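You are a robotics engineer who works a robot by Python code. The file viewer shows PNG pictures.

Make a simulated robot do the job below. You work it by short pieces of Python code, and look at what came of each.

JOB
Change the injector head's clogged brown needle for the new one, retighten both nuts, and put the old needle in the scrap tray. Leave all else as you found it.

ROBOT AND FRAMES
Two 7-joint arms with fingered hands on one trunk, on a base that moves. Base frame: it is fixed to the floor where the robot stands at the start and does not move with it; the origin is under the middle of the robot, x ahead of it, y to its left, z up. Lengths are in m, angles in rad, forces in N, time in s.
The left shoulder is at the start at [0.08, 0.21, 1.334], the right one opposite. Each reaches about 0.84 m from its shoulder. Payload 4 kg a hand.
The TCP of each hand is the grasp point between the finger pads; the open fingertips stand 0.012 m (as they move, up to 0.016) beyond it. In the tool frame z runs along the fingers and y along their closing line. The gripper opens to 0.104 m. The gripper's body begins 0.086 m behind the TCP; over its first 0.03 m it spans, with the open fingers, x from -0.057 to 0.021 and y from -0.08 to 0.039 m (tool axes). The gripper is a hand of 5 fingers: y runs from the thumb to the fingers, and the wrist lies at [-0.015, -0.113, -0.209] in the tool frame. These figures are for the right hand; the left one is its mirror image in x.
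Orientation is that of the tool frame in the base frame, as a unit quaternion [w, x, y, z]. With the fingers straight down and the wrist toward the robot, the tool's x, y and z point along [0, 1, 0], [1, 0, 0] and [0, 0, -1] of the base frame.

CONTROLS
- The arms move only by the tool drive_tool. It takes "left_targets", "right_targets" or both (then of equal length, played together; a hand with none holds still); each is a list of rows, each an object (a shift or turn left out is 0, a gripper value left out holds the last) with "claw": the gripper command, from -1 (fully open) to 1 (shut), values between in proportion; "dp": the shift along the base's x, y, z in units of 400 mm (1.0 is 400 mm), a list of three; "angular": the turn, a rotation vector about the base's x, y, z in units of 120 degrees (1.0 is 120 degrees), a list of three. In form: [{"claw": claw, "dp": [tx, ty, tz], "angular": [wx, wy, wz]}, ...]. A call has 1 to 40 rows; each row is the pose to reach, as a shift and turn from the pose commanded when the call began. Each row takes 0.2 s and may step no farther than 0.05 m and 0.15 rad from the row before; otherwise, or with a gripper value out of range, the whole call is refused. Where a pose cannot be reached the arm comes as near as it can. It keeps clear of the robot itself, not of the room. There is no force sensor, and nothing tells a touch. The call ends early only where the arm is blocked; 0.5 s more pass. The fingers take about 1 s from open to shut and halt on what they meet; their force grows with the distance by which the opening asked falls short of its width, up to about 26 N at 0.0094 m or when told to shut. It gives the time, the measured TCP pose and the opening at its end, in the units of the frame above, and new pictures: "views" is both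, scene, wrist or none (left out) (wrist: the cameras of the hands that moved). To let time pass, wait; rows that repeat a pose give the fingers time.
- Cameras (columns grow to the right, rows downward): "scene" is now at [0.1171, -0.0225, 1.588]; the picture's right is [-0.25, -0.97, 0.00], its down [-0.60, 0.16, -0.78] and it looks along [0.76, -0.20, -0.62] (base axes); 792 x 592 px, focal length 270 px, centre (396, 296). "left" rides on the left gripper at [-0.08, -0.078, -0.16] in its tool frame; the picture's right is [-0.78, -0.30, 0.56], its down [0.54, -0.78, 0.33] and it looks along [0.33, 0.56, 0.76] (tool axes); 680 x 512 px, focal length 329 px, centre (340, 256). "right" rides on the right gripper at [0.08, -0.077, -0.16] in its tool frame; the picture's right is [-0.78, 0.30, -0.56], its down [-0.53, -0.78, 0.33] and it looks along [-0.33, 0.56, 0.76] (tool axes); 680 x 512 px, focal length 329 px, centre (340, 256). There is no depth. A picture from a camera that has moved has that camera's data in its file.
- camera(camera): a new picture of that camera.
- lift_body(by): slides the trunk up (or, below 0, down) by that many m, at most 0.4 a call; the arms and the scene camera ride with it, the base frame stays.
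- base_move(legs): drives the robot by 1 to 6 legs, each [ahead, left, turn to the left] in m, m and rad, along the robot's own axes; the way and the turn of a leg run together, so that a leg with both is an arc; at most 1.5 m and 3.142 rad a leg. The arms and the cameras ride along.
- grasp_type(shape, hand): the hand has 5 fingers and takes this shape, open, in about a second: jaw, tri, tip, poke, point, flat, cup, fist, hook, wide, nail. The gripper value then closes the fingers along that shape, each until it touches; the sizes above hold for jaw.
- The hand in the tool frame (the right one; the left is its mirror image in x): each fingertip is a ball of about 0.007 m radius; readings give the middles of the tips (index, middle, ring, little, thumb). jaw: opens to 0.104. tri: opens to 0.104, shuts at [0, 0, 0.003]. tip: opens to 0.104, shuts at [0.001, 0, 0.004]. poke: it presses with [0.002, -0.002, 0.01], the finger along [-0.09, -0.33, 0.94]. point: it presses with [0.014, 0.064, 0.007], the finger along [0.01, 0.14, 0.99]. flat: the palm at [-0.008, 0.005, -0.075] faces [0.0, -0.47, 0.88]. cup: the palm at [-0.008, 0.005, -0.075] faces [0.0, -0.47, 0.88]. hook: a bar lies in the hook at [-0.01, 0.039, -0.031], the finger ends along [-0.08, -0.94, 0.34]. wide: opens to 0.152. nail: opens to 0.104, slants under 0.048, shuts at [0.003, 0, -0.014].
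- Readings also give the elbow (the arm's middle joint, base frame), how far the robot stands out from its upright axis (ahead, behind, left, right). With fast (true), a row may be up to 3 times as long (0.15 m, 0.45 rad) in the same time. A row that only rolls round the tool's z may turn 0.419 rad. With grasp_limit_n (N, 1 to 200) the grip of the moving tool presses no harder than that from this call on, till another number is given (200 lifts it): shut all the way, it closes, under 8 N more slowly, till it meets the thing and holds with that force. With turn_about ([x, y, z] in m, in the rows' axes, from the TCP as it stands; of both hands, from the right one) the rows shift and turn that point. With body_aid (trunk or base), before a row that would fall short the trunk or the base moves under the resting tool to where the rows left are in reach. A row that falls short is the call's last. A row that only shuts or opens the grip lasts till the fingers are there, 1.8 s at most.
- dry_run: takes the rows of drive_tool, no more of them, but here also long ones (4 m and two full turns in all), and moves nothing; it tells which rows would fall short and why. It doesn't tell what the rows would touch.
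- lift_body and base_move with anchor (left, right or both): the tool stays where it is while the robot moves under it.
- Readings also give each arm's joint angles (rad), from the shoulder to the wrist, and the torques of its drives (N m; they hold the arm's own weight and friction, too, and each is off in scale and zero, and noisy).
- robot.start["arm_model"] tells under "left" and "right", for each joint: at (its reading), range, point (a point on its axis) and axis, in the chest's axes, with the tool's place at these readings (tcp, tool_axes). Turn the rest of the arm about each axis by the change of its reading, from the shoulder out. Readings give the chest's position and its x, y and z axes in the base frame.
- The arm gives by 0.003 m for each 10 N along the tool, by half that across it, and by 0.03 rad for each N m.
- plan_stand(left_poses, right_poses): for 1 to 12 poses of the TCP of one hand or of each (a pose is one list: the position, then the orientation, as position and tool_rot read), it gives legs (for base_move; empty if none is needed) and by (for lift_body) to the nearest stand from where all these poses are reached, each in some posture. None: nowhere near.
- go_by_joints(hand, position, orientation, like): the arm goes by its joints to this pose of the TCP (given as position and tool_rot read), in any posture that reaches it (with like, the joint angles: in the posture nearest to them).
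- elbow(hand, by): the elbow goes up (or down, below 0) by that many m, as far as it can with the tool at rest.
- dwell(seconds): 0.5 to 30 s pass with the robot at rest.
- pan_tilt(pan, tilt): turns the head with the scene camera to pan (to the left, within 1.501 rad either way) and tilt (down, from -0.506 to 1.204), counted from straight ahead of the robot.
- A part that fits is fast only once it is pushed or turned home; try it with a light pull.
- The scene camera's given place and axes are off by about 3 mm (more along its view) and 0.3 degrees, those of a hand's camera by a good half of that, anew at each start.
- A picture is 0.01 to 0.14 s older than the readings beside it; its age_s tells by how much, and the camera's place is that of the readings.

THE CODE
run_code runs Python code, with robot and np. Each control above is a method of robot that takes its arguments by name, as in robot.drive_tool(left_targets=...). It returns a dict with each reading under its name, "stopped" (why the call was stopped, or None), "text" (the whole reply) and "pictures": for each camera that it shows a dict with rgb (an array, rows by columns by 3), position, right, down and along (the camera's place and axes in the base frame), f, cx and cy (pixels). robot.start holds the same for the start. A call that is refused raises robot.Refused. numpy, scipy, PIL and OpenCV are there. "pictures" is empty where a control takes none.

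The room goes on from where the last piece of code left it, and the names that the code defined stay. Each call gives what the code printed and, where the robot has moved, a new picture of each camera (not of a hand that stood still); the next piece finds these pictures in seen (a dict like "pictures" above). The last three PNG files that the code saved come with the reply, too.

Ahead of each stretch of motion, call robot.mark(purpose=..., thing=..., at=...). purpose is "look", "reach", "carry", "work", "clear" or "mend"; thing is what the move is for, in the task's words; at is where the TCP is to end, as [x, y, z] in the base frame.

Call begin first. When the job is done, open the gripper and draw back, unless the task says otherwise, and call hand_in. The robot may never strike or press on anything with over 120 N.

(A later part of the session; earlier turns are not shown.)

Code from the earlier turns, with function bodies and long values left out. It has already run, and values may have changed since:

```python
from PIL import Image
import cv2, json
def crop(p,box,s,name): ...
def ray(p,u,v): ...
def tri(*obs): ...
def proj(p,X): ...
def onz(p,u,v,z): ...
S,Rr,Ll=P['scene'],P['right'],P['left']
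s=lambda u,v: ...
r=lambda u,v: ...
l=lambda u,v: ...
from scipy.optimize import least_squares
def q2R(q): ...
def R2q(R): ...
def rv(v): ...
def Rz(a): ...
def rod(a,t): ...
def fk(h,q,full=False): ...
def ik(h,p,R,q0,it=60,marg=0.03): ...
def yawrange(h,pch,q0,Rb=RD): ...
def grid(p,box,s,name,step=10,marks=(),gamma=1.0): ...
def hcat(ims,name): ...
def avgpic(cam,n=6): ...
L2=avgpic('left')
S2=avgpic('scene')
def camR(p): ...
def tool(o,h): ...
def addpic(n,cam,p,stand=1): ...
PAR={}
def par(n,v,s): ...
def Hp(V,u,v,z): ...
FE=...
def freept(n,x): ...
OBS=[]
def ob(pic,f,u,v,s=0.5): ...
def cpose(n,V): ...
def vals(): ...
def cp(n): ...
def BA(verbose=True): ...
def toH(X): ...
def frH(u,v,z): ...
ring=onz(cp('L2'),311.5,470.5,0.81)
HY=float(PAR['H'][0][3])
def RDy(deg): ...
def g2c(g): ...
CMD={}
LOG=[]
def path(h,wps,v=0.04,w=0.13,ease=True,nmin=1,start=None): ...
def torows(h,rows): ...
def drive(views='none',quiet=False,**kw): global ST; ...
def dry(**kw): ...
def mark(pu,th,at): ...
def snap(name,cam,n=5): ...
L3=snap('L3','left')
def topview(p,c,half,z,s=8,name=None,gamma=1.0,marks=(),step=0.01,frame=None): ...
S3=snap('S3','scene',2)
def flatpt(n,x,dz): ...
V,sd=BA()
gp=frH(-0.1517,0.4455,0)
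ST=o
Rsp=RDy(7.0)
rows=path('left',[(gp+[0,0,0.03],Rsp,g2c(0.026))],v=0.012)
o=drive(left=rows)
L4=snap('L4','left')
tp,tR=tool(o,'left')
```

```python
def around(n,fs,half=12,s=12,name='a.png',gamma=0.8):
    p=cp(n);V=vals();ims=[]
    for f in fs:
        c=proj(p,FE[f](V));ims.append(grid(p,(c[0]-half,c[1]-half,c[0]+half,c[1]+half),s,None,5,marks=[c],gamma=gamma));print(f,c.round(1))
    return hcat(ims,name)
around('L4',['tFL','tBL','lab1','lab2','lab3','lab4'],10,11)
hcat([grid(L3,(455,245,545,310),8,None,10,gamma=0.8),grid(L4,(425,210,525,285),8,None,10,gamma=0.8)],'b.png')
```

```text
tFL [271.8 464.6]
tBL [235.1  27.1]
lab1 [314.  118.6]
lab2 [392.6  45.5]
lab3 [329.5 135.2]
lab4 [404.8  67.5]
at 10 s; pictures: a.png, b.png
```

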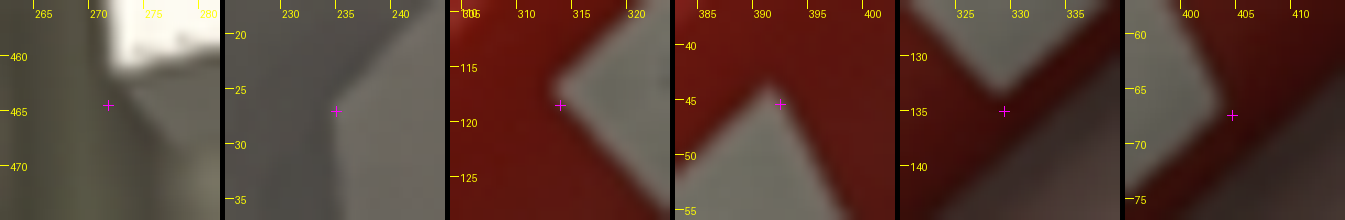

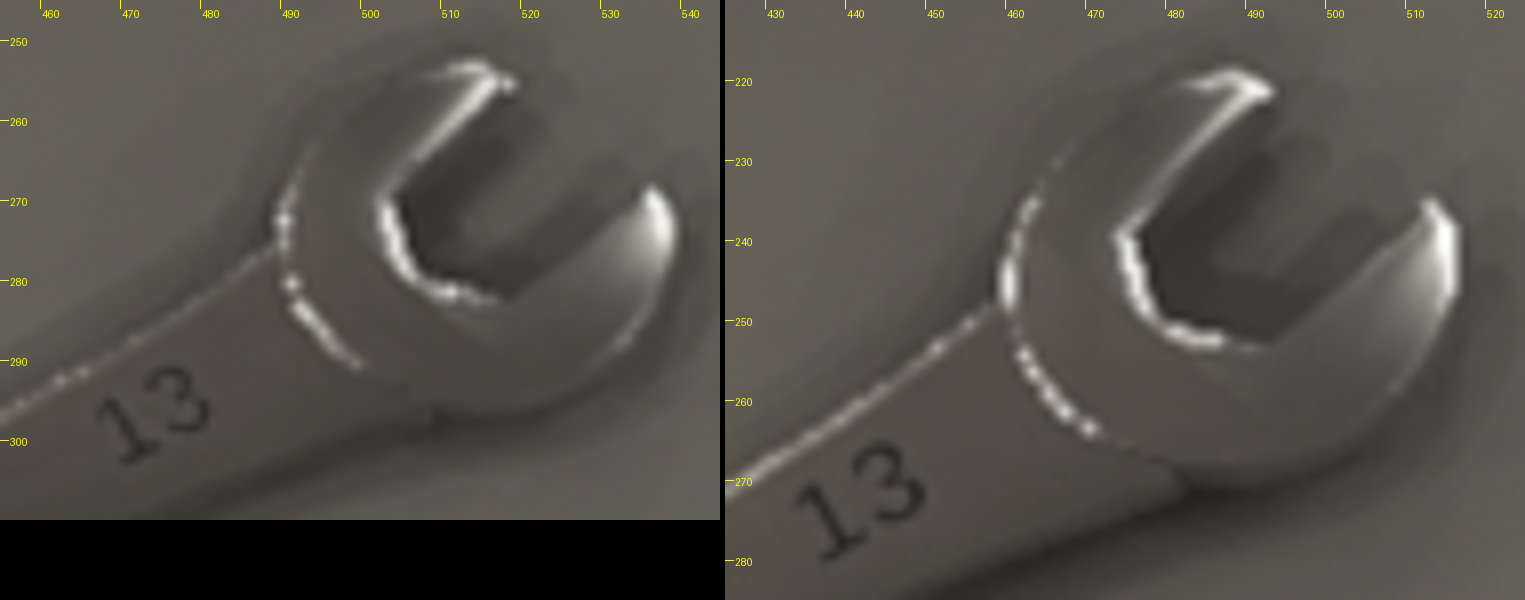

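```python
OBS[:]=[o_ for o_ in OBS if not(o_[0]=='L3' and o_[1].startswith('spT'))]
for n in('sp13','spI1','spI2'):freept(n,frH(-0.14,0.37,-0.177))
for a in [('L4','tFL',272,461.8),('L4','tBL',234.7,26.3),('L4','lab1',313.2,117),('L4','lab2',391.7,43.5),('L4','lab3',329.2,134),('L4','lab4',404,66.3),
 ('L3','spT1',517,255.3),('L4','spT1',492,221.5),('L3','spT2',536.3,268.7),('L4','spT2',512.7,235.5),
 ('L3','sp13',473,300.5),('L4','sp13',440.3,277.5),('L3','spI1',502.7,269.5),('L4','spI1',474.7,239),('L3','spI2',518.3,282.7),('L4','spI2',492.7,253.5)]: ob(*a)
V,sd=BA(False)
for k in('c_left','H','tabz'):print(k,V[k],sd[k])
for k in('spT1','spT2','sp13','spI1','spI2'):print(k,V['p_'+k],toH(V['p_'+k]))
tp,tR=tool(ST,'left')
tips=[toH(tp+tR@np.array(ST['left_fingertips'][i])) for i in(0,4)];print(tips)
topview(cp('L4'),(-0.145,0.42),(0.035,0.085),toH(V['p_sp13'])[2],8,'c.png',gamma=0.8,marks=tips)
```

```text
rms 0.5842974906926873 [('R0', 'barTFR', [-1.2, -0.6])]
c_left [-0.0001  0.0017  0.0009 -0.0034  0.002  -0.0004] [0.0014 0.0015 0.002  0.0021 0.0019 0.002 ]
H [0.9456 0.0157 0.981  0.2999] [0.002  0.0014 0.0023 0.0027]
tabz [0.8025] [0.0031]
spT1 [0.7205 0.3163 0.8051] [-0.1262  0.3538 -0.176 ]
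spT2 [0.7091 0.3066 0.806 ] [-0.14    0.3479 -0.175 ]
sp13 [0.691  0.3477 0.8062] [-0.1452  0.3924 -0.1749]
spI1 [0.711  0.3263 0.8066] [-0.1324  0.3661 -0.1744]
spI2 [0.701  0.3181 0.8052] [-0.1444  0.3612 -0.1758]
[array([-0.1308,  0.4459, -0.1367]), array([-0.1768,  0.4427, -0.1341])]
at 10 s; pictures: c.png
```

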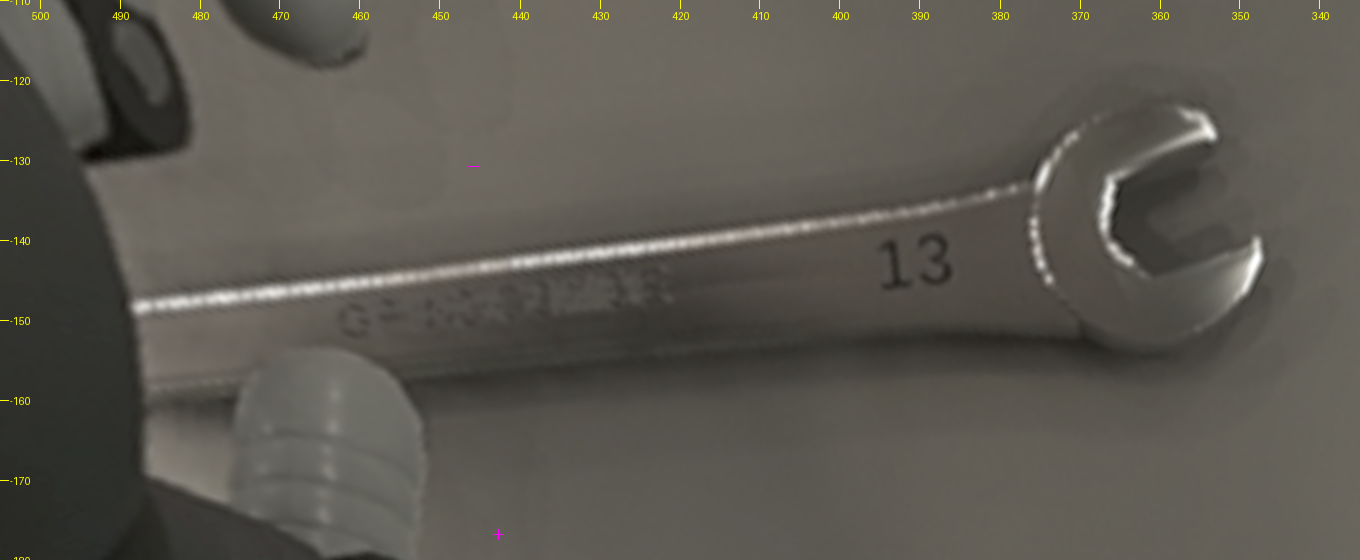

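```python
def Jac(h,q):
    pp,RR,pts,axs=fk(h,q,True);Q=Rz(0.2873)
    return np.r_[(np.cross(axs,pp-pts)@Q.T).T,(axs@Q.T).T]
Rsp=RDy(5.8)
p=CMD['left'][0]+Rz(HY)@np.array([0.0038,-0.002,0])
p[2]=0.799
o=drive(left=path('left',[(np.r_[p[:2],0.815],Rsp,None),(p,Rsp,None)],v=0.009))
print(o['left_fingertips'],o['left_joint torques'])
L5=snap('L5','left')
grid(L5,(280,230,420,390),6,'a.png',10,gamma=0.7)
for l_ in LOG:print(l_[-1])
```

```text
left t 11.6 H [-0.1497  0.4439 -0.182 ] err mm [-1.8  0.5  0. ] rot mrad [-3. -3. -2.] gap 0.026 q [ 0.42  0.04  0.4   1.39  0.49 -0.96 -0.9 ]
[[-0.0019, 0.0204, -0.0143], [0.0091, -0.0045, -0.0474], [0.0255, -0.0065, -0.0547], [0.0371, -0.0079, -0.0616], [-0.0019, -0.0209, -0.0155]] [-0.22, 4.75, 0.28, 5.84, 0.55, 0.46, -0.06]
[-0.18  5.43  0.4   6.1   0.54  0.48 -0.06]
[-0.53  4.64  0.17  6.73  0.39  0.45  0.03]
[-0.22  4.75  0.28  5.84  0.55  0.46 -0.06]
at 12 s; pictures: scene, left, a.png
```

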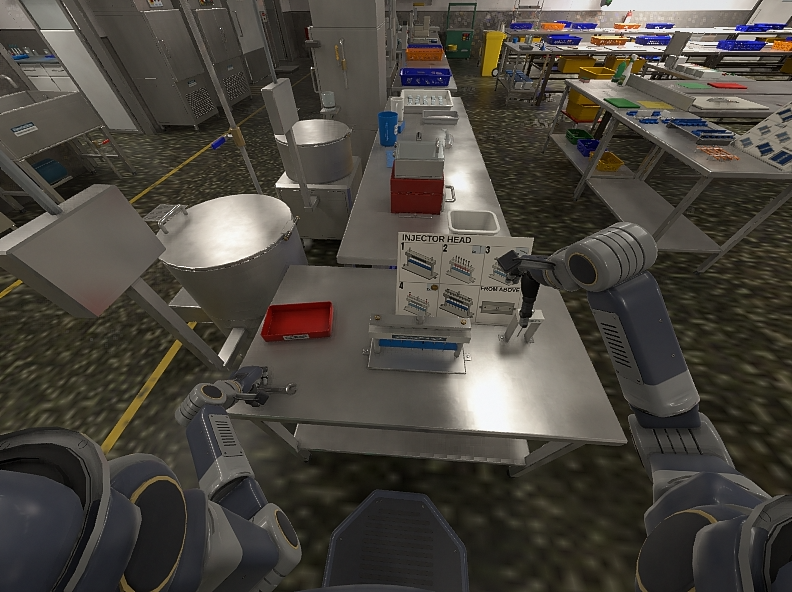

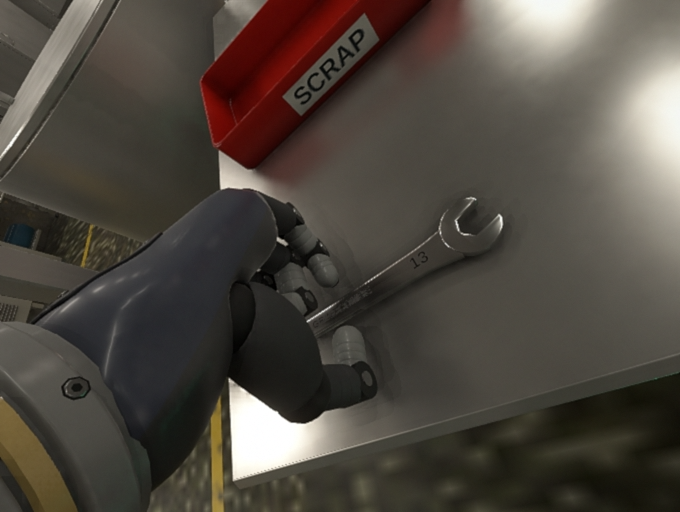

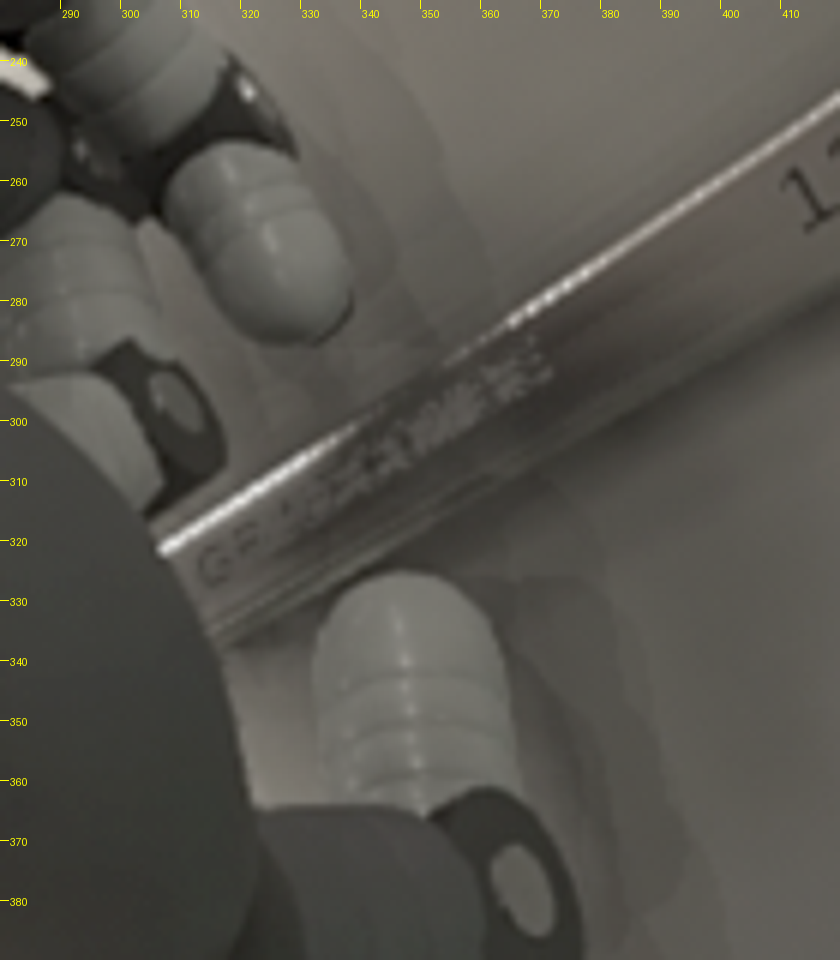

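```python
p[2]=0.794
o=drive(left=path('left',[(p,Rsp,None)],v=0.003))
print(o['left_fingertips'],o['left_joint torques'])
L6=snap('L6','left')
hcat([grid(L5,(280,230,400,390),5.5,None,10,gamma=0.7),grid(L6,(280,230,400,390),5.5,None,10,gamma=0.7)],'a.png')
def tm(a,b,box,search=12):
    x0,y0,x1,y1=box;A=cv2.cvtColor(a['rgb'],cv2.COLOR_RGB2GRAY).astype(np.float32);B=cv2.cvtColor(b['rgb'],cv2.COLOR_RGB2GRAY).astype(np.float32)
    r_=cv2.matchTemplate(B[y0-search:y1+search,x0-search:x1+search],A[y0:y1,x0:x1],cv2.TM_CCOEFF_NORMED)
    j,i=np.unravel_index(r_.argmax(),r_.shape)
    sp=lambda m,c,p_:0.5*(m-p_)/(m-2*c+p_)
    try: return np.array([i-search+sp(*r_[j,i-1:i+2]),j-search+sp(*r_[j-1:j+2,i])]).round(2),round(float(r_.max()),2)
    except Exception: return np.array([i-search,j-search]),-1
print('13 shift',tm(L5,L6,(408,248,432,270)),'pred',proj(cp('L5'),V['p_sp13']+[0,0,0.005])-proj(cp('L5'),V['p_sp13']))
print('index',tm(L5,L6,(304,250,342,290)),'thumb',tm(L5,L6,(334,335,380,395)))
```

```text
left t 12.5 H [-0.1485  0.4437 -0.1864] err mm [-0.6  0.3  0.6] rot mrad [-3. -3. -5.] gap 0.026 q [ 0.42  0.04  0.4   1.37  0.49 -0.95 -0.91]
[[-0.0019, 0.0204, -0.0143], [0.0091, -0.0045, -0.0474], [0.0255, -0.0065, -0.0547], [0.0371, -0.0079, -0.0616], [-0.0019, -0.0209, -0.0155]] [0.08, 5.03, 0.4, 6.2, 0.53, 0.52, -0.09]
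13 shift (array([-4.06, -2.09]), 0.98) pred [-3.7215 -3.1313]
index (array([-0.16, -0.01]), 0.97) thumb (array([-0.06,  0.06]), 0.98)
at 13 s; pictures: scene, left, a.png
```

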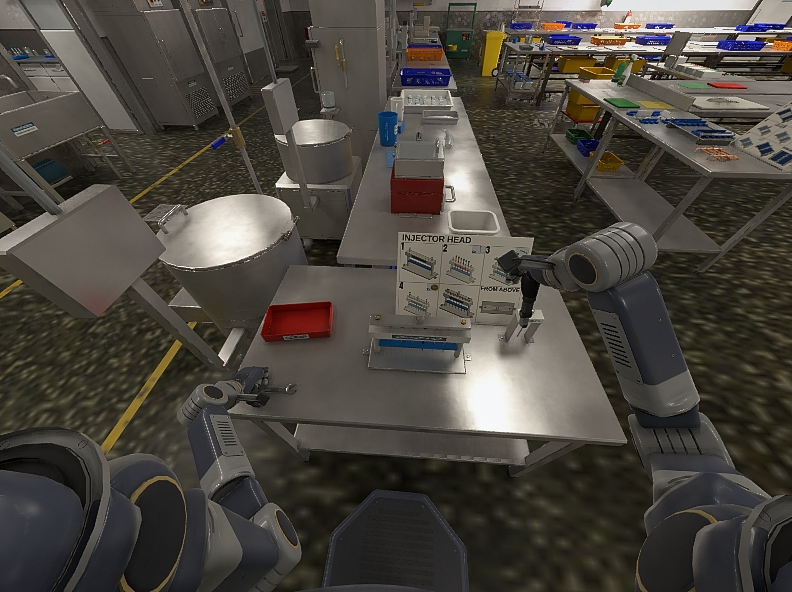

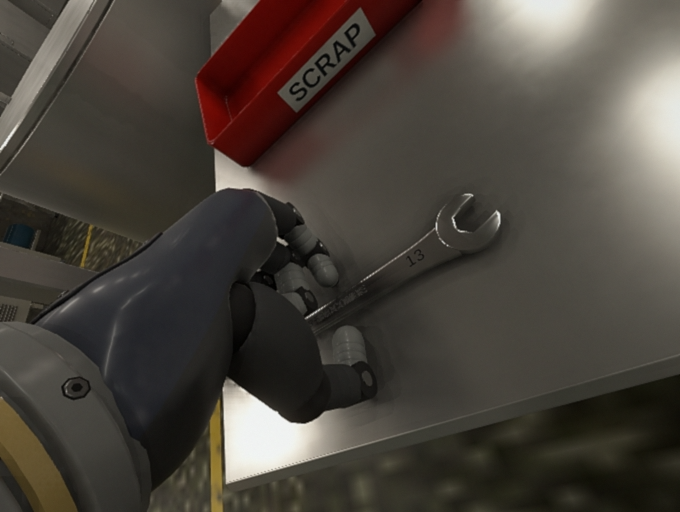

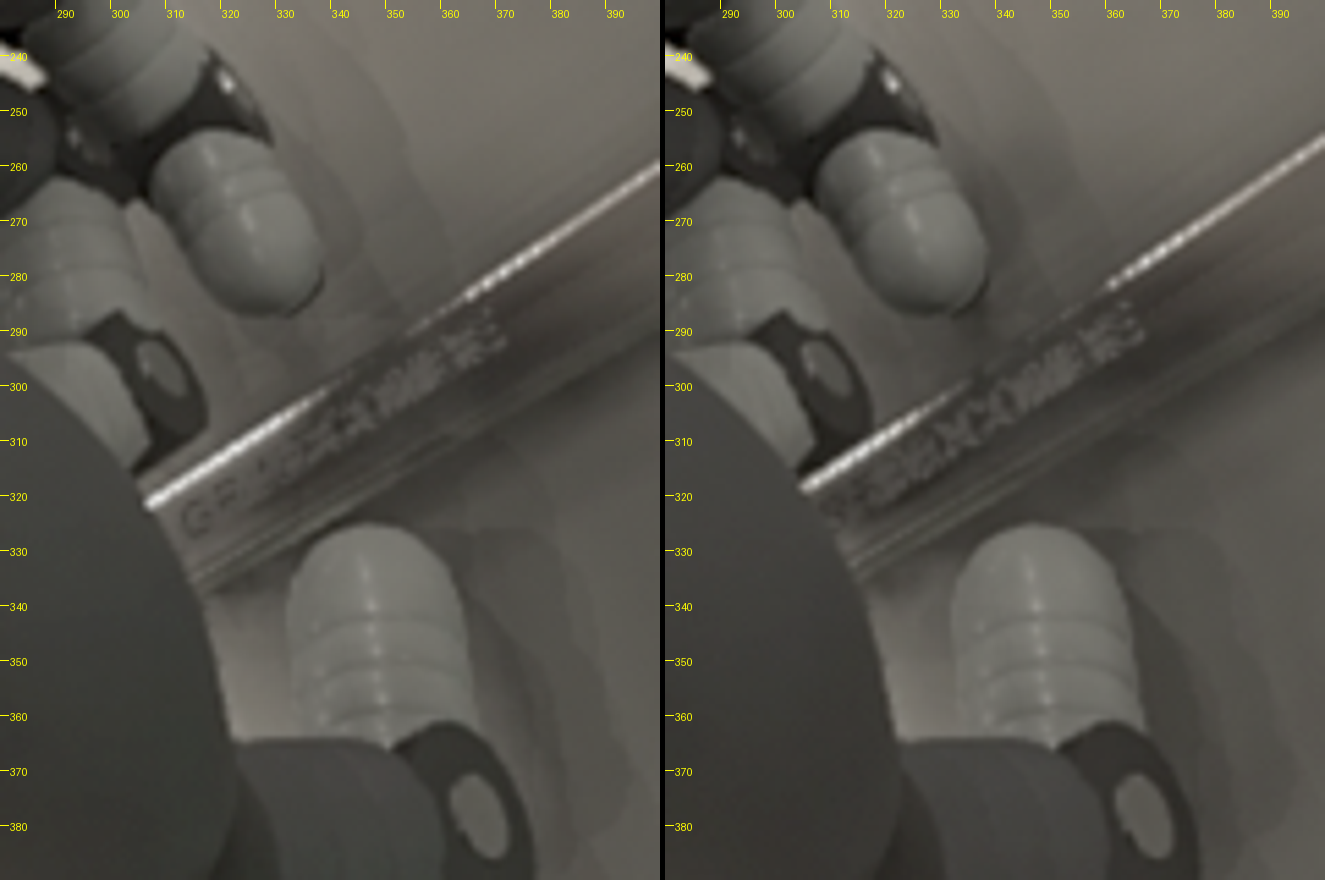

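```python
p[2]=0.791
o=drive(left=path('left',[(p,Rsp,None)],v=0.004))
print(o['left_fingertips'],o['left_joint torques'])
L7=snap('L7','left')
print('13 shift',tm(L6,L7,(404,246,428,268)),'pred',proj(cp('L6'),V['p_sp13']+[0,0,0.003])-proj(cp('L6'),V['p_sp13']))
print('index',tm(L6,L7,(304,250,342,290)),'thumb',tm(L6,L7,(334,335,380,395)))
print(Jac('left',np.array(o['left_joint angles']))[2])
```

```text
left t 13.2 H [-0.1491  0.4432 -0.1876] err mm [-1.2 -0.2  2.4] rot mrad [-0. -3. -5.] gap 0.026 q [ 0.42  0.04  0.4   1.36  0.49 -0.94 -0.91]
[[-0.0019, 0.0204, -0.0143], [0.0091, -0.0045, -0.0474], [0.0255, -0.0065, -0.0547], [0.0371, -0.0079, -0.0616], [-0.0019, -0.0209, -0.0155]] [-0.45, 4.53, 0.24, 5.16, 0.23, 0.24, -0.01]
13 shift (array([-1.08, -1.02]), 0.99) pred [-2.3606 -1.9458]
index (array([-0.2 , -0.04]), 0.99) thumb (array([-0.16,  0.04]), 1.0)
[-0.0006  0.3741 -0.0028  0.3763  0.0851  0.0606  0.0092]
at 13 s; pictures: scene
```

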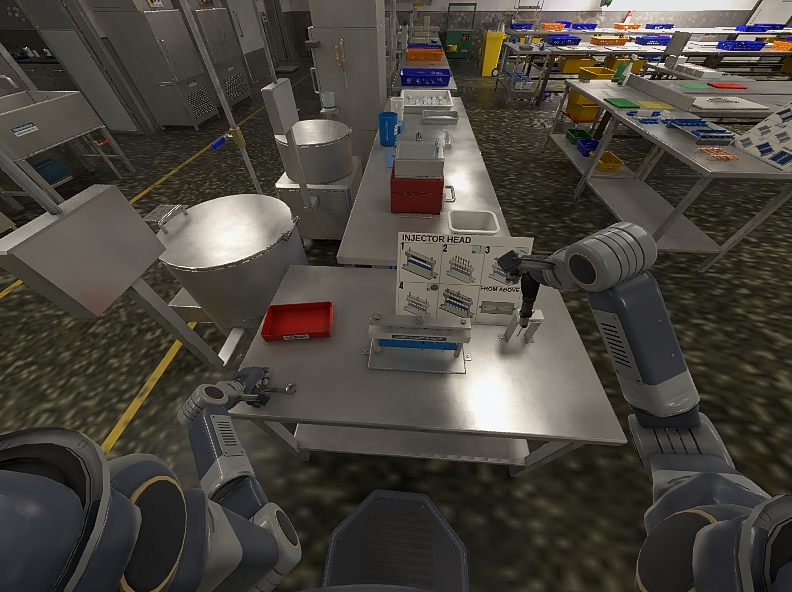

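```python
SP_PICK=(CMD['left'][0].copy(),CMD['left'][1].copy())
o=drive(left=path('left',[(None,None,1.0)]),grasp_limit_n=12)
print(o['left_fingertips'],o['left_joint torques'])
L8=snap('L8','left')
if o['left_finger_gap']>0.005:
    mark('carry','spanner',CMD['left'][0]+[0,0,0.03])
    o=drive(left=path('left',[(CMD['left'][0]+[0,0,0.03],None,None)],v=0.008))
    print(o['left_fingertips'],o['left_joint torques'])
    L9=snap('L9','left')
    hcat([grid(L8,(280,180,520,390),3,None,20,gamma=0.7),grid(L9,(280,180,520,390),3,None,20,gamma=0.7)],'a.png')
```

```text
left t 13.9 H [-0.1486  0.4431 -0.1876] err mm [-0.7 -0.3  2.4] rot mrad [-2. -4. -5.] gap 0.0152 q [ 0.42  0.04  0.4   1.36  0.49 -0.94 -0.91]
[[-0.0029, 0.013, -0.0143], [0.0091, -0.0045, -0.0474], [0.0255, -0.0065, -0.0547], [0.0371, -0.0079, -0.0616], [-0.0024, -0.0161, -0.0151]] [-0.22, 4.17, 0.79, 5.01, 0.09, 0.23, -0.06]
left t 15.4 H [-0.1481  0.4431 -0.1601] err mm [-0.3 -0.3 -0.1] rot mrad [-0. -3. -5.] gap 0.0063 q [ 0.41  0.03  0.4   1.47  0.46 -1.02 -0.85]
[[-0.0032, 0.0099, -0.0132], [0.0087, -0.0031, -0.0562], [0.0241, -0.0061, -0.0631], [0.0373, -0.0071, -0.0684], [-0.0031, -0.0139, -0.0148]] [-0.51, 5.09, -0.06, 6.69, 0.62, 0.47, 0.02]
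at 15 s; pictures: scene, left, a.png
```

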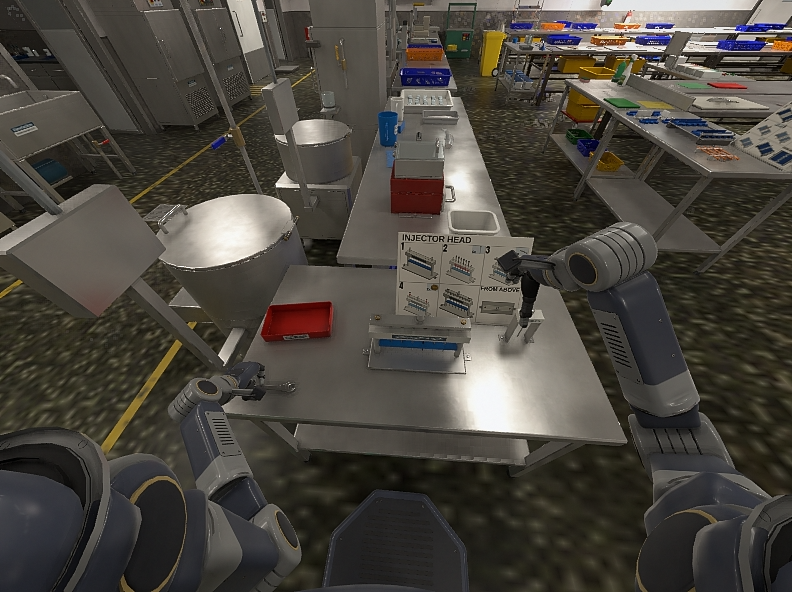

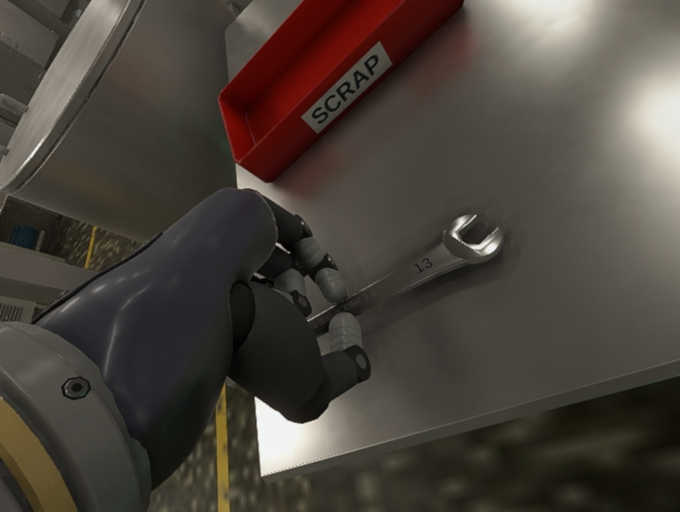

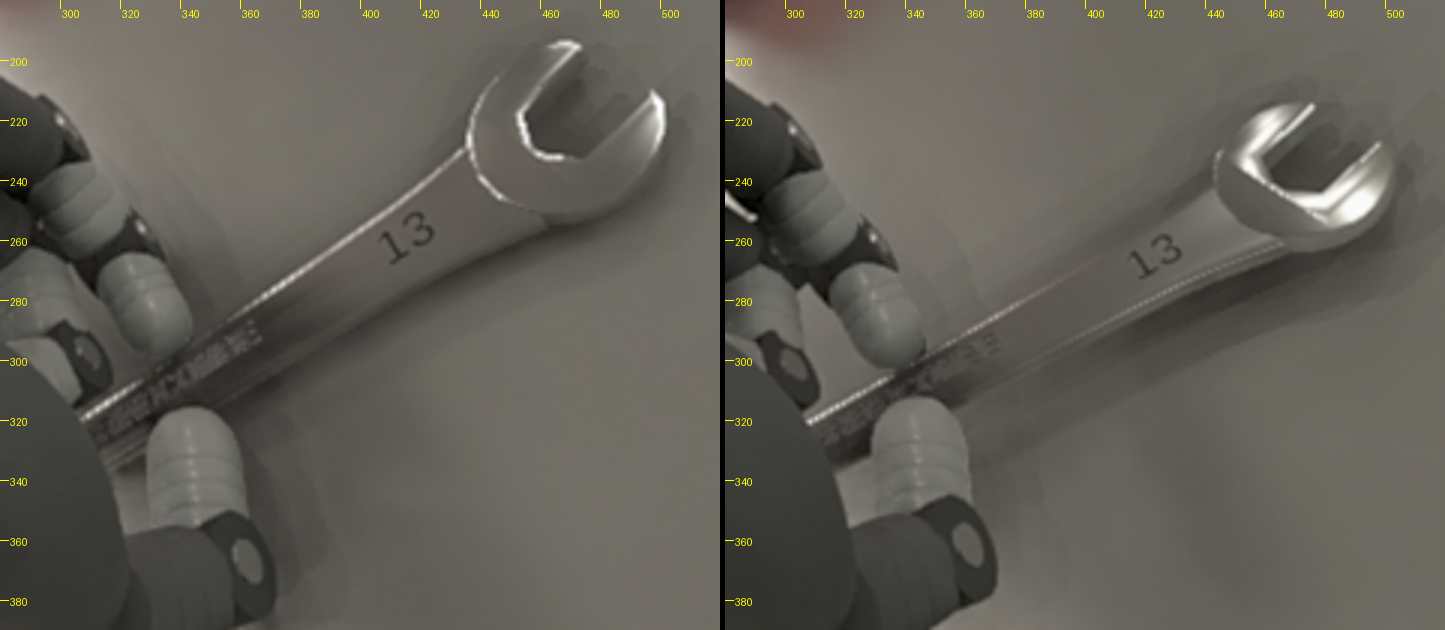

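```python
hcat([grid(L7,(395,180,515,280),6,None,10,gamma=0.8),grid(L9,(400,195,520,295),6,None,10,gamma=0.8)],'a.png')
tp,tR=tool(ST,'left')
print('pred if still on bench',[proj(cp('L9'),V['p_'+k]).round(1) for k in('spT1','spT2','sp13','spI1','spI2')])
print('L7',[proj(cp('L7'),V['p_'+k]).round(1) for k in('spT1','spT2','sp13','spI1','spI2')])
S9=snap('S9','scene',2)
hcat([grid(S3,(225,355,305,405),8,None,10,gamma=0.8),grid(S9,(225,355,305,405),8,None,10,gamma=0.8)],'b.png')
```

```text
pred if still on bench [array([483.8, 219.3]), array([506.3, 233.3]), array([431.5, 278.7]), array([466.4, 237.8]), array([485.4, 252.6])]
L7 [array([471.6, 194.2]), array([496.5, 208.6]), array([412.6, 262.2]), array([451.9, 215.3]), array([472.9, 231.1])]
at 15 s; pictures: a.png, b.png
```

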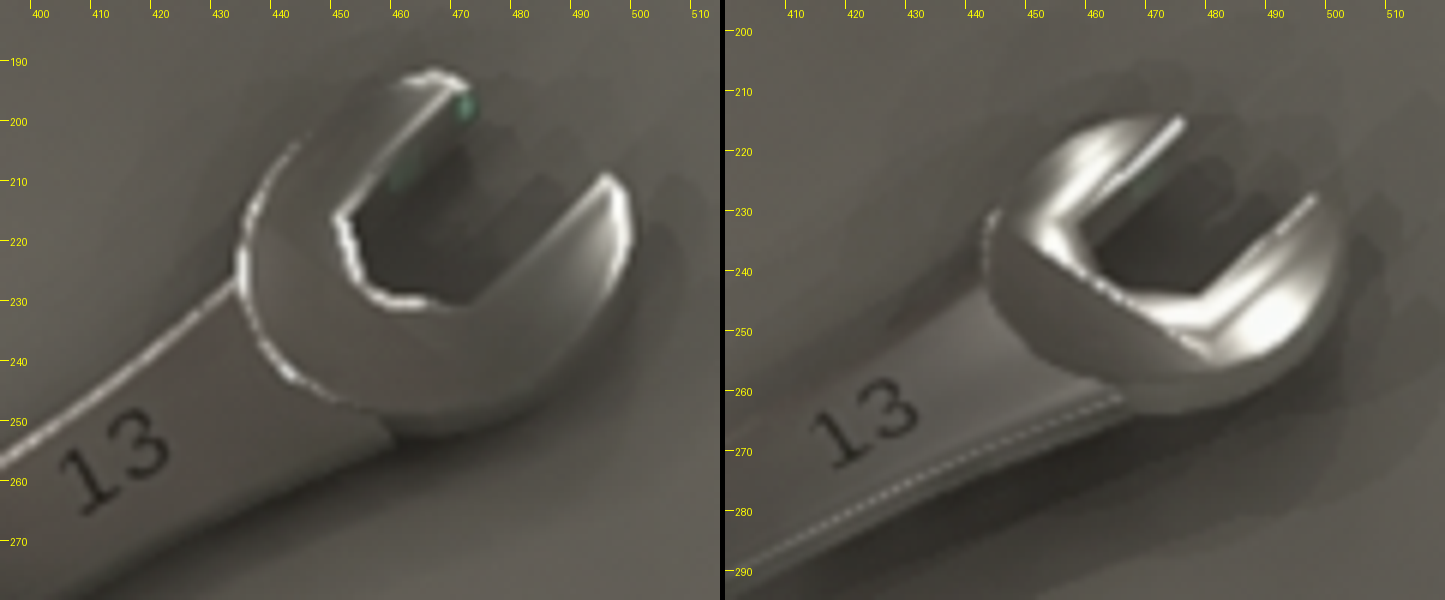

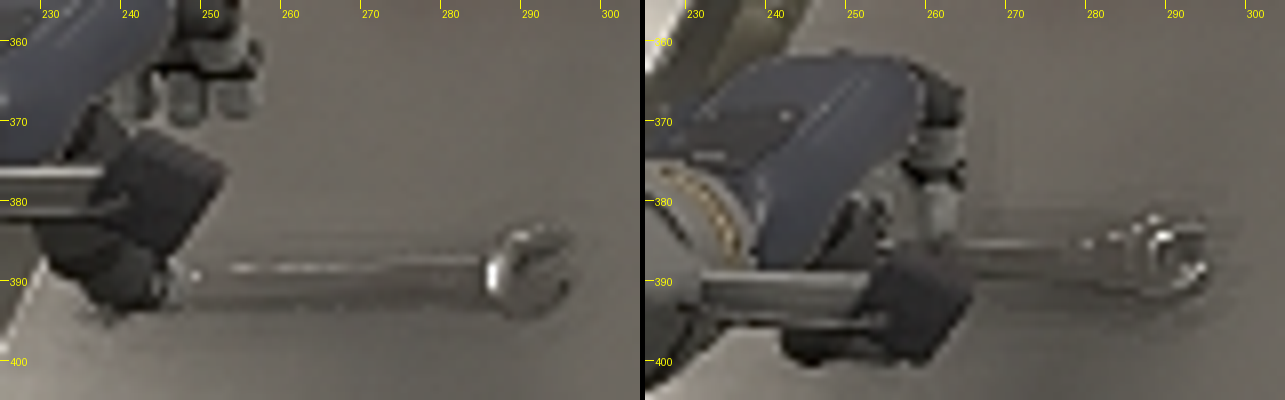

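```python
for a in [('L7','spT1',471.5,194.3),('L7','spT2',496,209),('L7','sp13',411.7,262.7),('L7','spI1',451.5,215.8),('L7','spI2',472.7,231.3)]: ob(*a)
V,sd=BA(False)
for k in('spT1','spT2','sp13','spI1','spI2'):print(k,V['p_'+k],toH(V['p_'+k]),sd['p_'+k])
SPK=['spT1','spT2','sp13','spI1','spI2']
SP0=np.array([V['p_'+k] for k in SPK])
def fitpose(obs,pts,c,x0=None,extra=None):
    def res(x):
        X=(pts-c)@rv(x[3:]).T+c+x[:3];out=[]
        for p,i,u,v in obs: out+=list(proj(p,X[i])-[u,v])
        if extra: out+=list(extra(x))
        return np.array(out)
    r_=least_squares(res,np.zeros(6) if x0 is None else x0,x_scale=[1e-3]*3+[1e-2]*3)
    return r_
p9=cp('L9');tp,tR=tool(ST,'left')
gc=frH(-0.1495,0.4425,0);gc[2]=0.805
r_=fitpose([(p9,0,476.3,215),(p9,1,498,227.7),(p9,2,421.7,270.3),(p9,3,457.5,231),(p9,4,478.5,244)],SP0,gc,extra=lambda x:(x[:3]-[0,0,0.028])/0.002)
print(r_.x[:3],np.degrees(Rz(-HY)@r_.x[3:]),r_.fun.round(1))
print((SP0-gc)@rv(r_.x[3:]).T+gc+r_.x[:3])
```

```text
rms 0.5750175962375552 [('R0', 'barTFR', [-1.2, -0.6])]
spT1 [0.7203 0.3163 0.8054] [-0.1264  0.3537 -0.1756] [0.0021 0.0016 0.003 ]
spT2 [0.7089 0.3067 0.8063] [-0.1402  0.3479 -0.1748] [0.002  0.0015 0.003 ]
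sp13 [0.6904 0.3474 0.8074] [-0.1458  0.3923 -0.1737] [0.0019 0.0018 0.0033]
spI1 [0.7109 0.3263 0.8066] [-0.1325  0.3661 -0.1744] [0.0021 0.0016 0.0033]
spI2 [0.7007 0.318  0.8057] [-0.1446  0.3611 -0.1754] [0.0021 0.0016 0.0035]
[-0.0014 -0.0018  0.0266] [12.8979  5.7059  3.4707] [-1.  -0.   0.8 -0.4 -0.5 -0.9  0.7  0.1 -0.4  1.  -0.7 -0.9 -0.7]
[[0.7218 0.3195 0.8099]
 [0.7111 0.3091 0.8107]
 [0.6913 0.3475 0.8223]
 [0.7123 0.3284 0.8144]
 [0.7025 0.3197 0.8135]]
at 15 s; pictures: none, as the robot has not moved
```

```python
p=SP_PICK[0].copy();p[2]=0.7925
mark('mend','spanner',p)
o=drive(left=path('left',[(p,None,None)],v=0.008))
print(o['left_fingertips'],o['left_joint torques'])
L10=snap('L10','left')
o=drive(left=path('left',[(None,None,1.0)],nmin=3),grasp_limit_n=200)
print(o['left_fingertips'],o['left_joint torques'])
L11=snap('L11','left')
hcat([grid(L10,(280,180,520,390),3,None,20,gamma=0.7),grid(L11,(280,180,520,390),3,None,20,gamma=0.7)],'a.png')
```

```text
left t 16.7 H [-0.1488  0.4436 -0.1844] err mm [-0.9  0.3  4.1] rot mrad [-3. -5. -5.] gap 0.007 q [ 0.42  0.04  0.4   1.37  0.49 -0.95 -0.91]
[[-0.0039, 0.0084, -0.0143], [0.0081, -0.0031, -0.0589], [0.0248, -0.005, -0.0649], [0.0372, -0.0054, -0.0698], [-0.0027, -0.0134, -0.0146]] [-0.3, 4.47, 0.13, 4.63, 0.25, 0.34, -0.1]
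left t 17.4 H [-0.1485  0.444  -0.1845] err mm [-0.6  0.6  4. ] rot mrad [-5. -7.  1.] gap 0.0069 q [ 0.42  0.04  0.4   1.37  0.49 -0.95 -0.91]
[[-0.0046, 0.0088, -0.0146], [0.0087, -0.0017, -0.058], [0.0251, -0.0036, -0.0649], [0.0371, -0.0063, -0.0697], [-0.0027, -0.0134, -0.0146]] [-0.75, 3.72, -0.23, 4.91, 0.15, 0.23, -0.09]
at 17 s; pictures: scene, left, a.png
```

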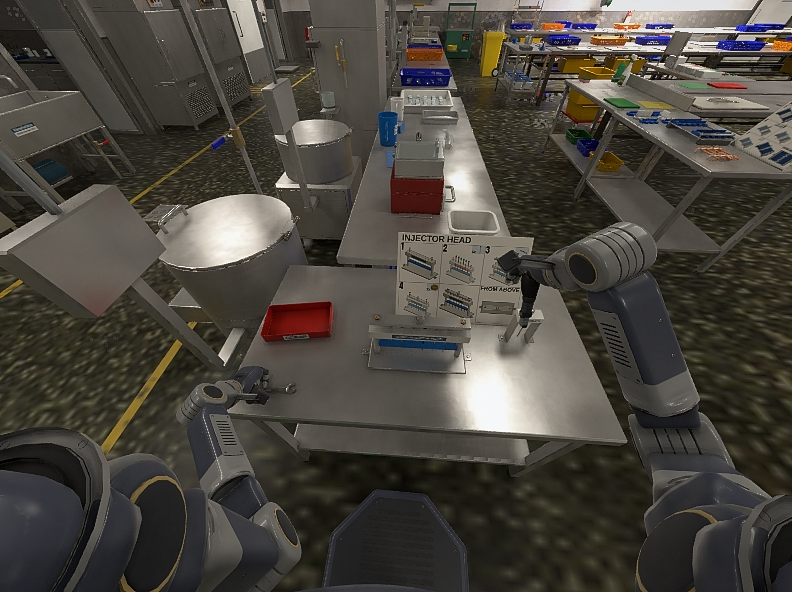

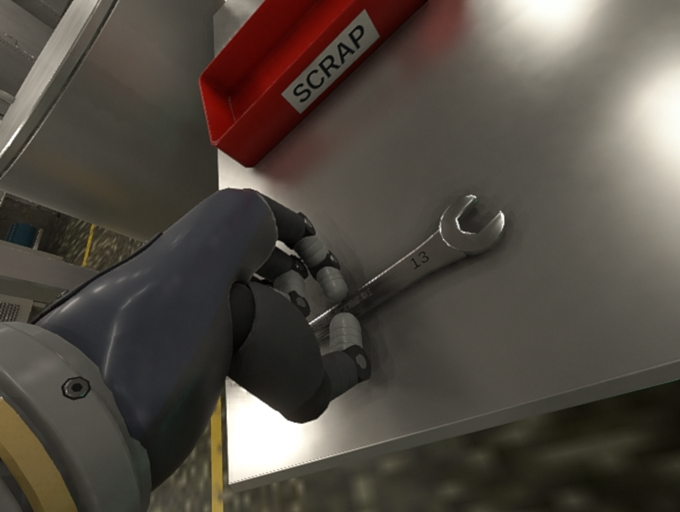

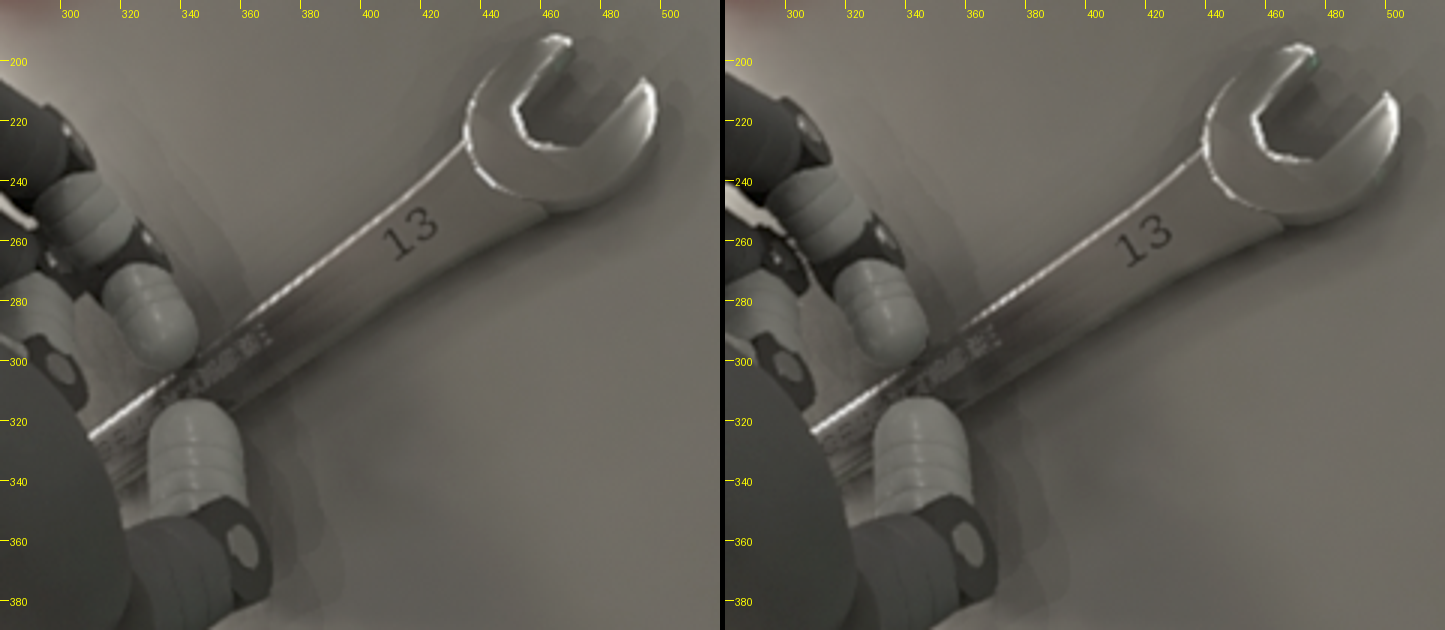

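```python
V=vals()
print(toH(FE['tFL'](V)),toH(FE['tBL'](V)))
print('edge in L11',[toH(onz(cp('L11'),u,v,0.8007)) for u,v in [(229,484),(219,165)]])
for nm,a,b in [('panel right corner',(29,338),(163,248)),('panel bottom',(0,384),(97,319)),('drum rim right',(171,290),(298,222)),('post',(60,435),(218,362))]:
    x,e=tri((cp('S0'),*a),(cp('S2'),*b));print(nm,toH(x),e)
hcat([grid(S,(0,250,230,500),3,None,20),grid(S2,(0,170,320,420),2.5,None,20)],'a.png')
```

```text
[-0.2155  0.5422 -0.1784] [ 0.3872  0.5422 -0.1784]
edge in L11 [array([-0.2153,  0.5435, -0.1803]), array([ 0.0546,  0.5434, -0.1803])]
panel right corner [0.1803 0.7971 0.0594] [0.0049, 0.0049]
panel bottom [-0.1363  0.6881  0.1433] [0.0097, 0.0097]
drum rim right [ 0.6676  0.5804 -0.162 ] [0.0105, 0.0105]
post [-0.0633  0.6972 -0.1469] [0.0817, 0.0817]
at 17 s; pictures: a.png
```

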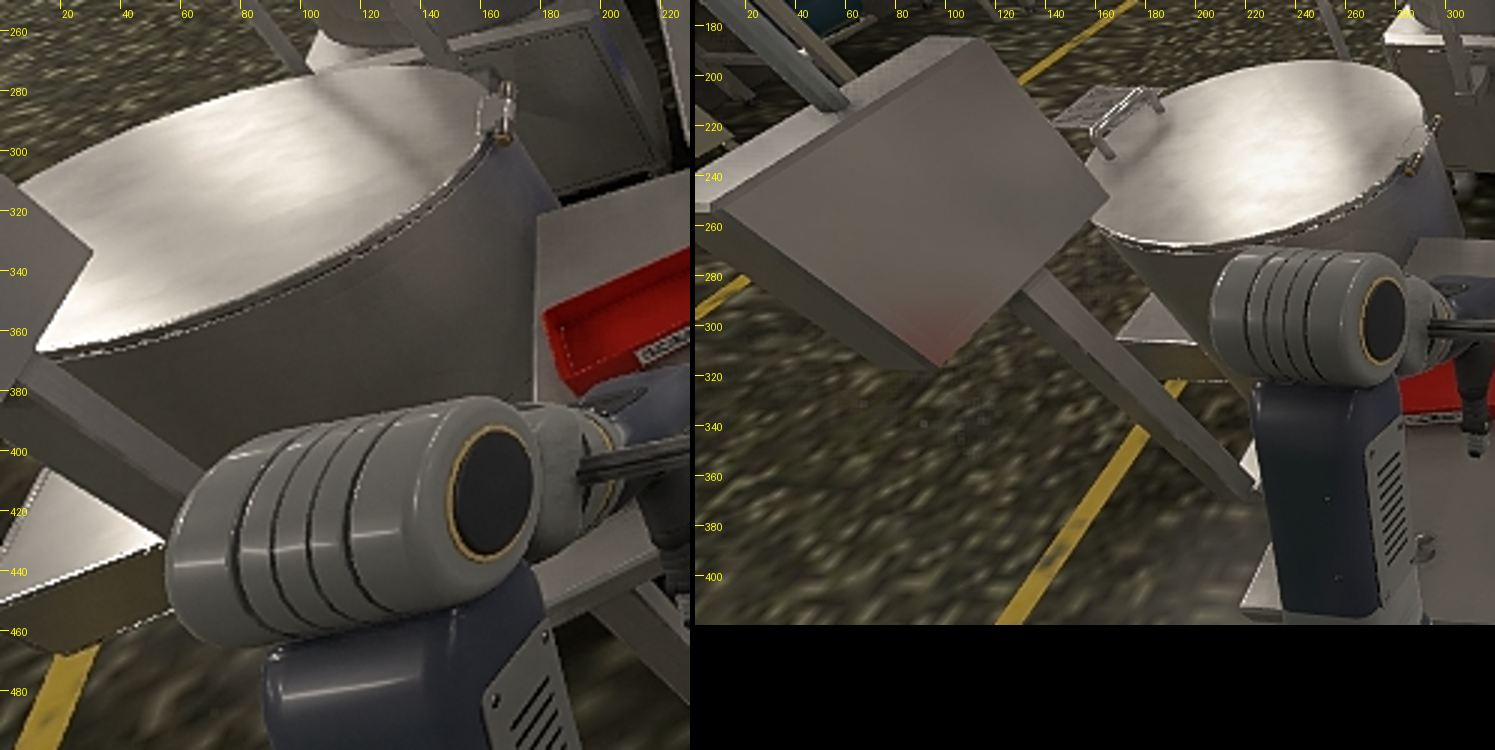

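```python
print(toH(onz(cp('S2'),97,317,1.04)))
p0=CMD['left'][0].copy();dv=Rz(HY)@np.array([0,0.098,0])
p1=p0+dv;p1[2]=0.7955
mark('mend','spanner',p1)
rows=path('left',[(np.r_[p0[:2],0.802],None,None),(np.r_[(p0+dv*0.12)[:2],0.804],None,None),(np.r_[(p0+dv*0.9)[:2],0.804],None,None),(np.r_[p1[:2],0.801],None,None),(p1,None,None)],v=0.012)
o=drive(left=rows)
print(o['left_fingertips'],o['left_joint torques'])
L12=snap('L12','left')
tp,tR=tool(ST,'left')
topview(cp('L12'),(-0.145,0.51),(0.04,0.085),-0.1752,7,'c.png',gamma=0.8,marks=[toH(tp),[[-0.19,0.5435],[-0.10,0.5435]]])
```

```text
[-0.0824  0.7969  0.059 ]
left t 20.1 H [-0.1483  0.5417 -0.1838] err mm [-0.5  0.4  1.7] rot mrad [-6. -2. -4.] gap 0.0063 q [ 0.65  0.32  0.51  1.09  0.46 -1.08 -1.21]
[[-0.0044, 0.0085, -0.0136], [0.0087, -0.0017, -0.058], [0.0251, -0.0036, -0.0649], [0.0371, -0.0063, -0.0697], [-0.0037, -0.0131, -0.0136]] [0.14, 9.08, -0.07, 5.77, 0.6, 0.29, -0.09]
at 20 s; pictures: scene, left, c.png
```

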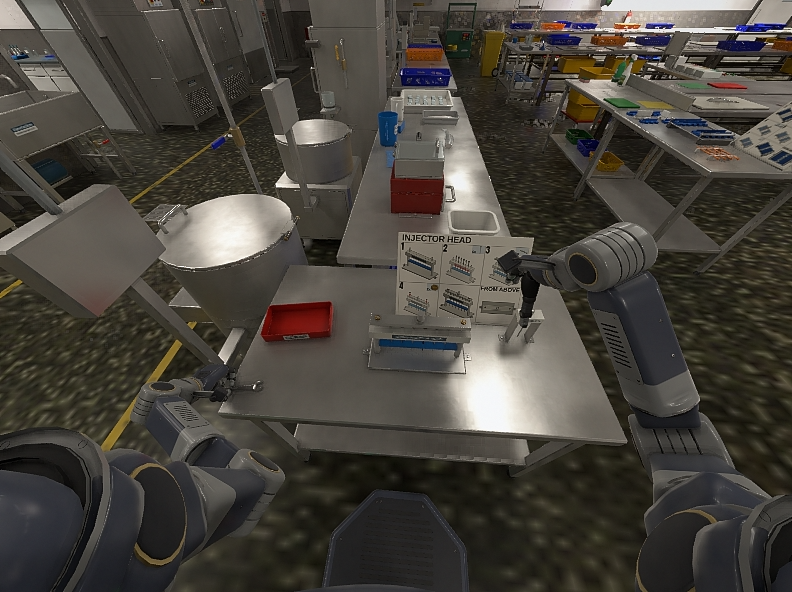

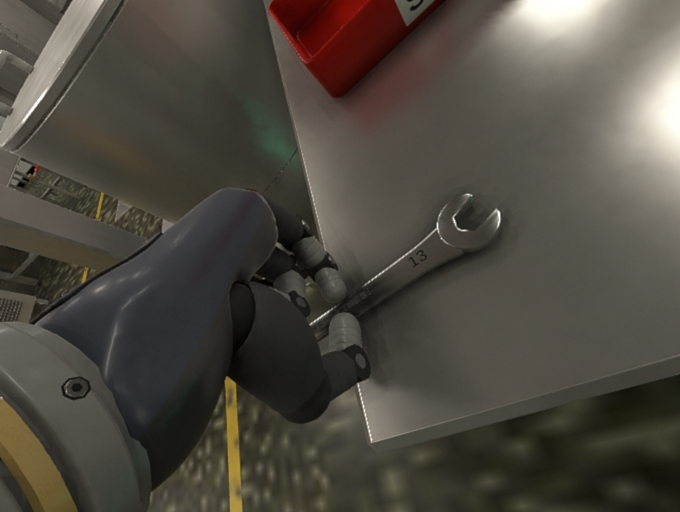

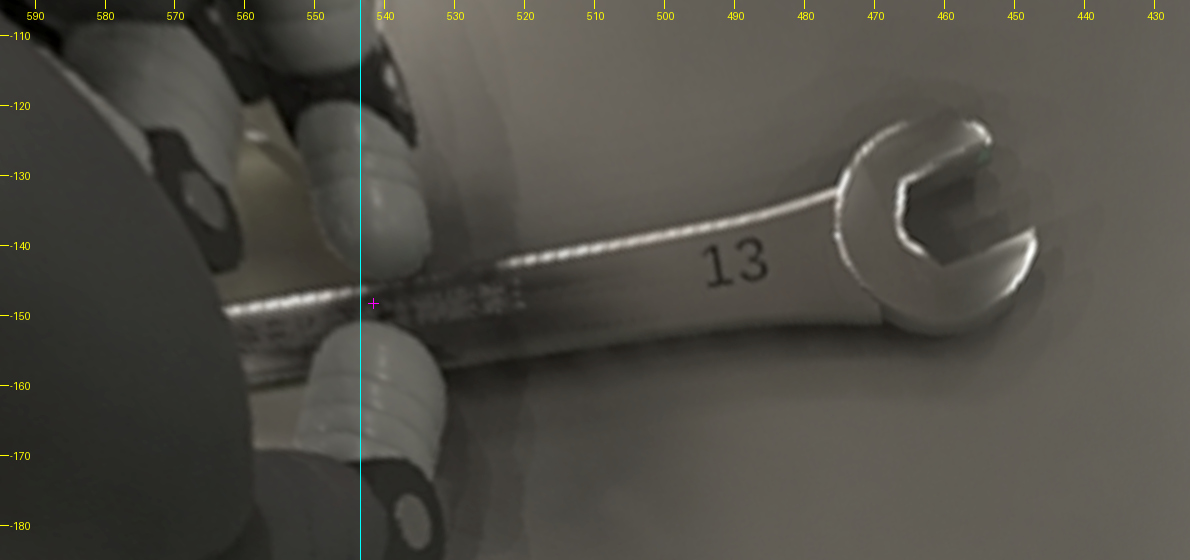

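```python
pg=frH(-0.1540,0.5625,0);pg[2]=0.828
mark('reach','spanner',np.r_[pg[:2],0.803])
rows=path('left',[(None,None,g2c(0.03))],nmin=1)
o=drive(left=rows)
o=drive(left=path('left',[(CMD['left'][0]+[0,0,0.016],None,None),(pg,RDy(7.5),g2c(0.05))],v=0.014))
o=robot.grasp_type(shape='tri',hand='left');ST=o;CMD['left'][2]=-1.0
print(o['left_finger_gap'],o['left_fingertips'])
L13=snap('L13','left')
tp,tR=tool(ST,'left')
topview(cp('L13'),(-0.145,0.535),(0.04,0.095),-0.1752,7,'c.png',gamma=0.8,marks=[toH(tp),[[-0.19,0.5435],[-0.10,0.5435]]])
```

```text
left t 21.6 H [-0.1488  0.5413 -0.1847] err mm [-1.  -0.   0.8] rot mrad [-4. -1. -4.] gap 0.0302 q [ 0.65  0.32  0.51  1.09  0.46 -1.08 -1.21]
left t 23.0 H [-0.1565  0.564  -0.1521] err mm [-2.5  1.5  0.9] rot mrad [-1.  2. -5.] gap 0.0505 q [ 0.68  0.35  0.51  1.17  0.42 -1.17 -1.16]
0.1005 [[-0.0082, 0.0574, 0.0049], [0.0091, 0.0559, 0.0046], [0.0248, -0.0066, -0.055], [0.036, -0.0079, -0.0626], [-0.0013, -0.0589, 0.0023]]
at 24 s; pictures: scene, left, c.png
```

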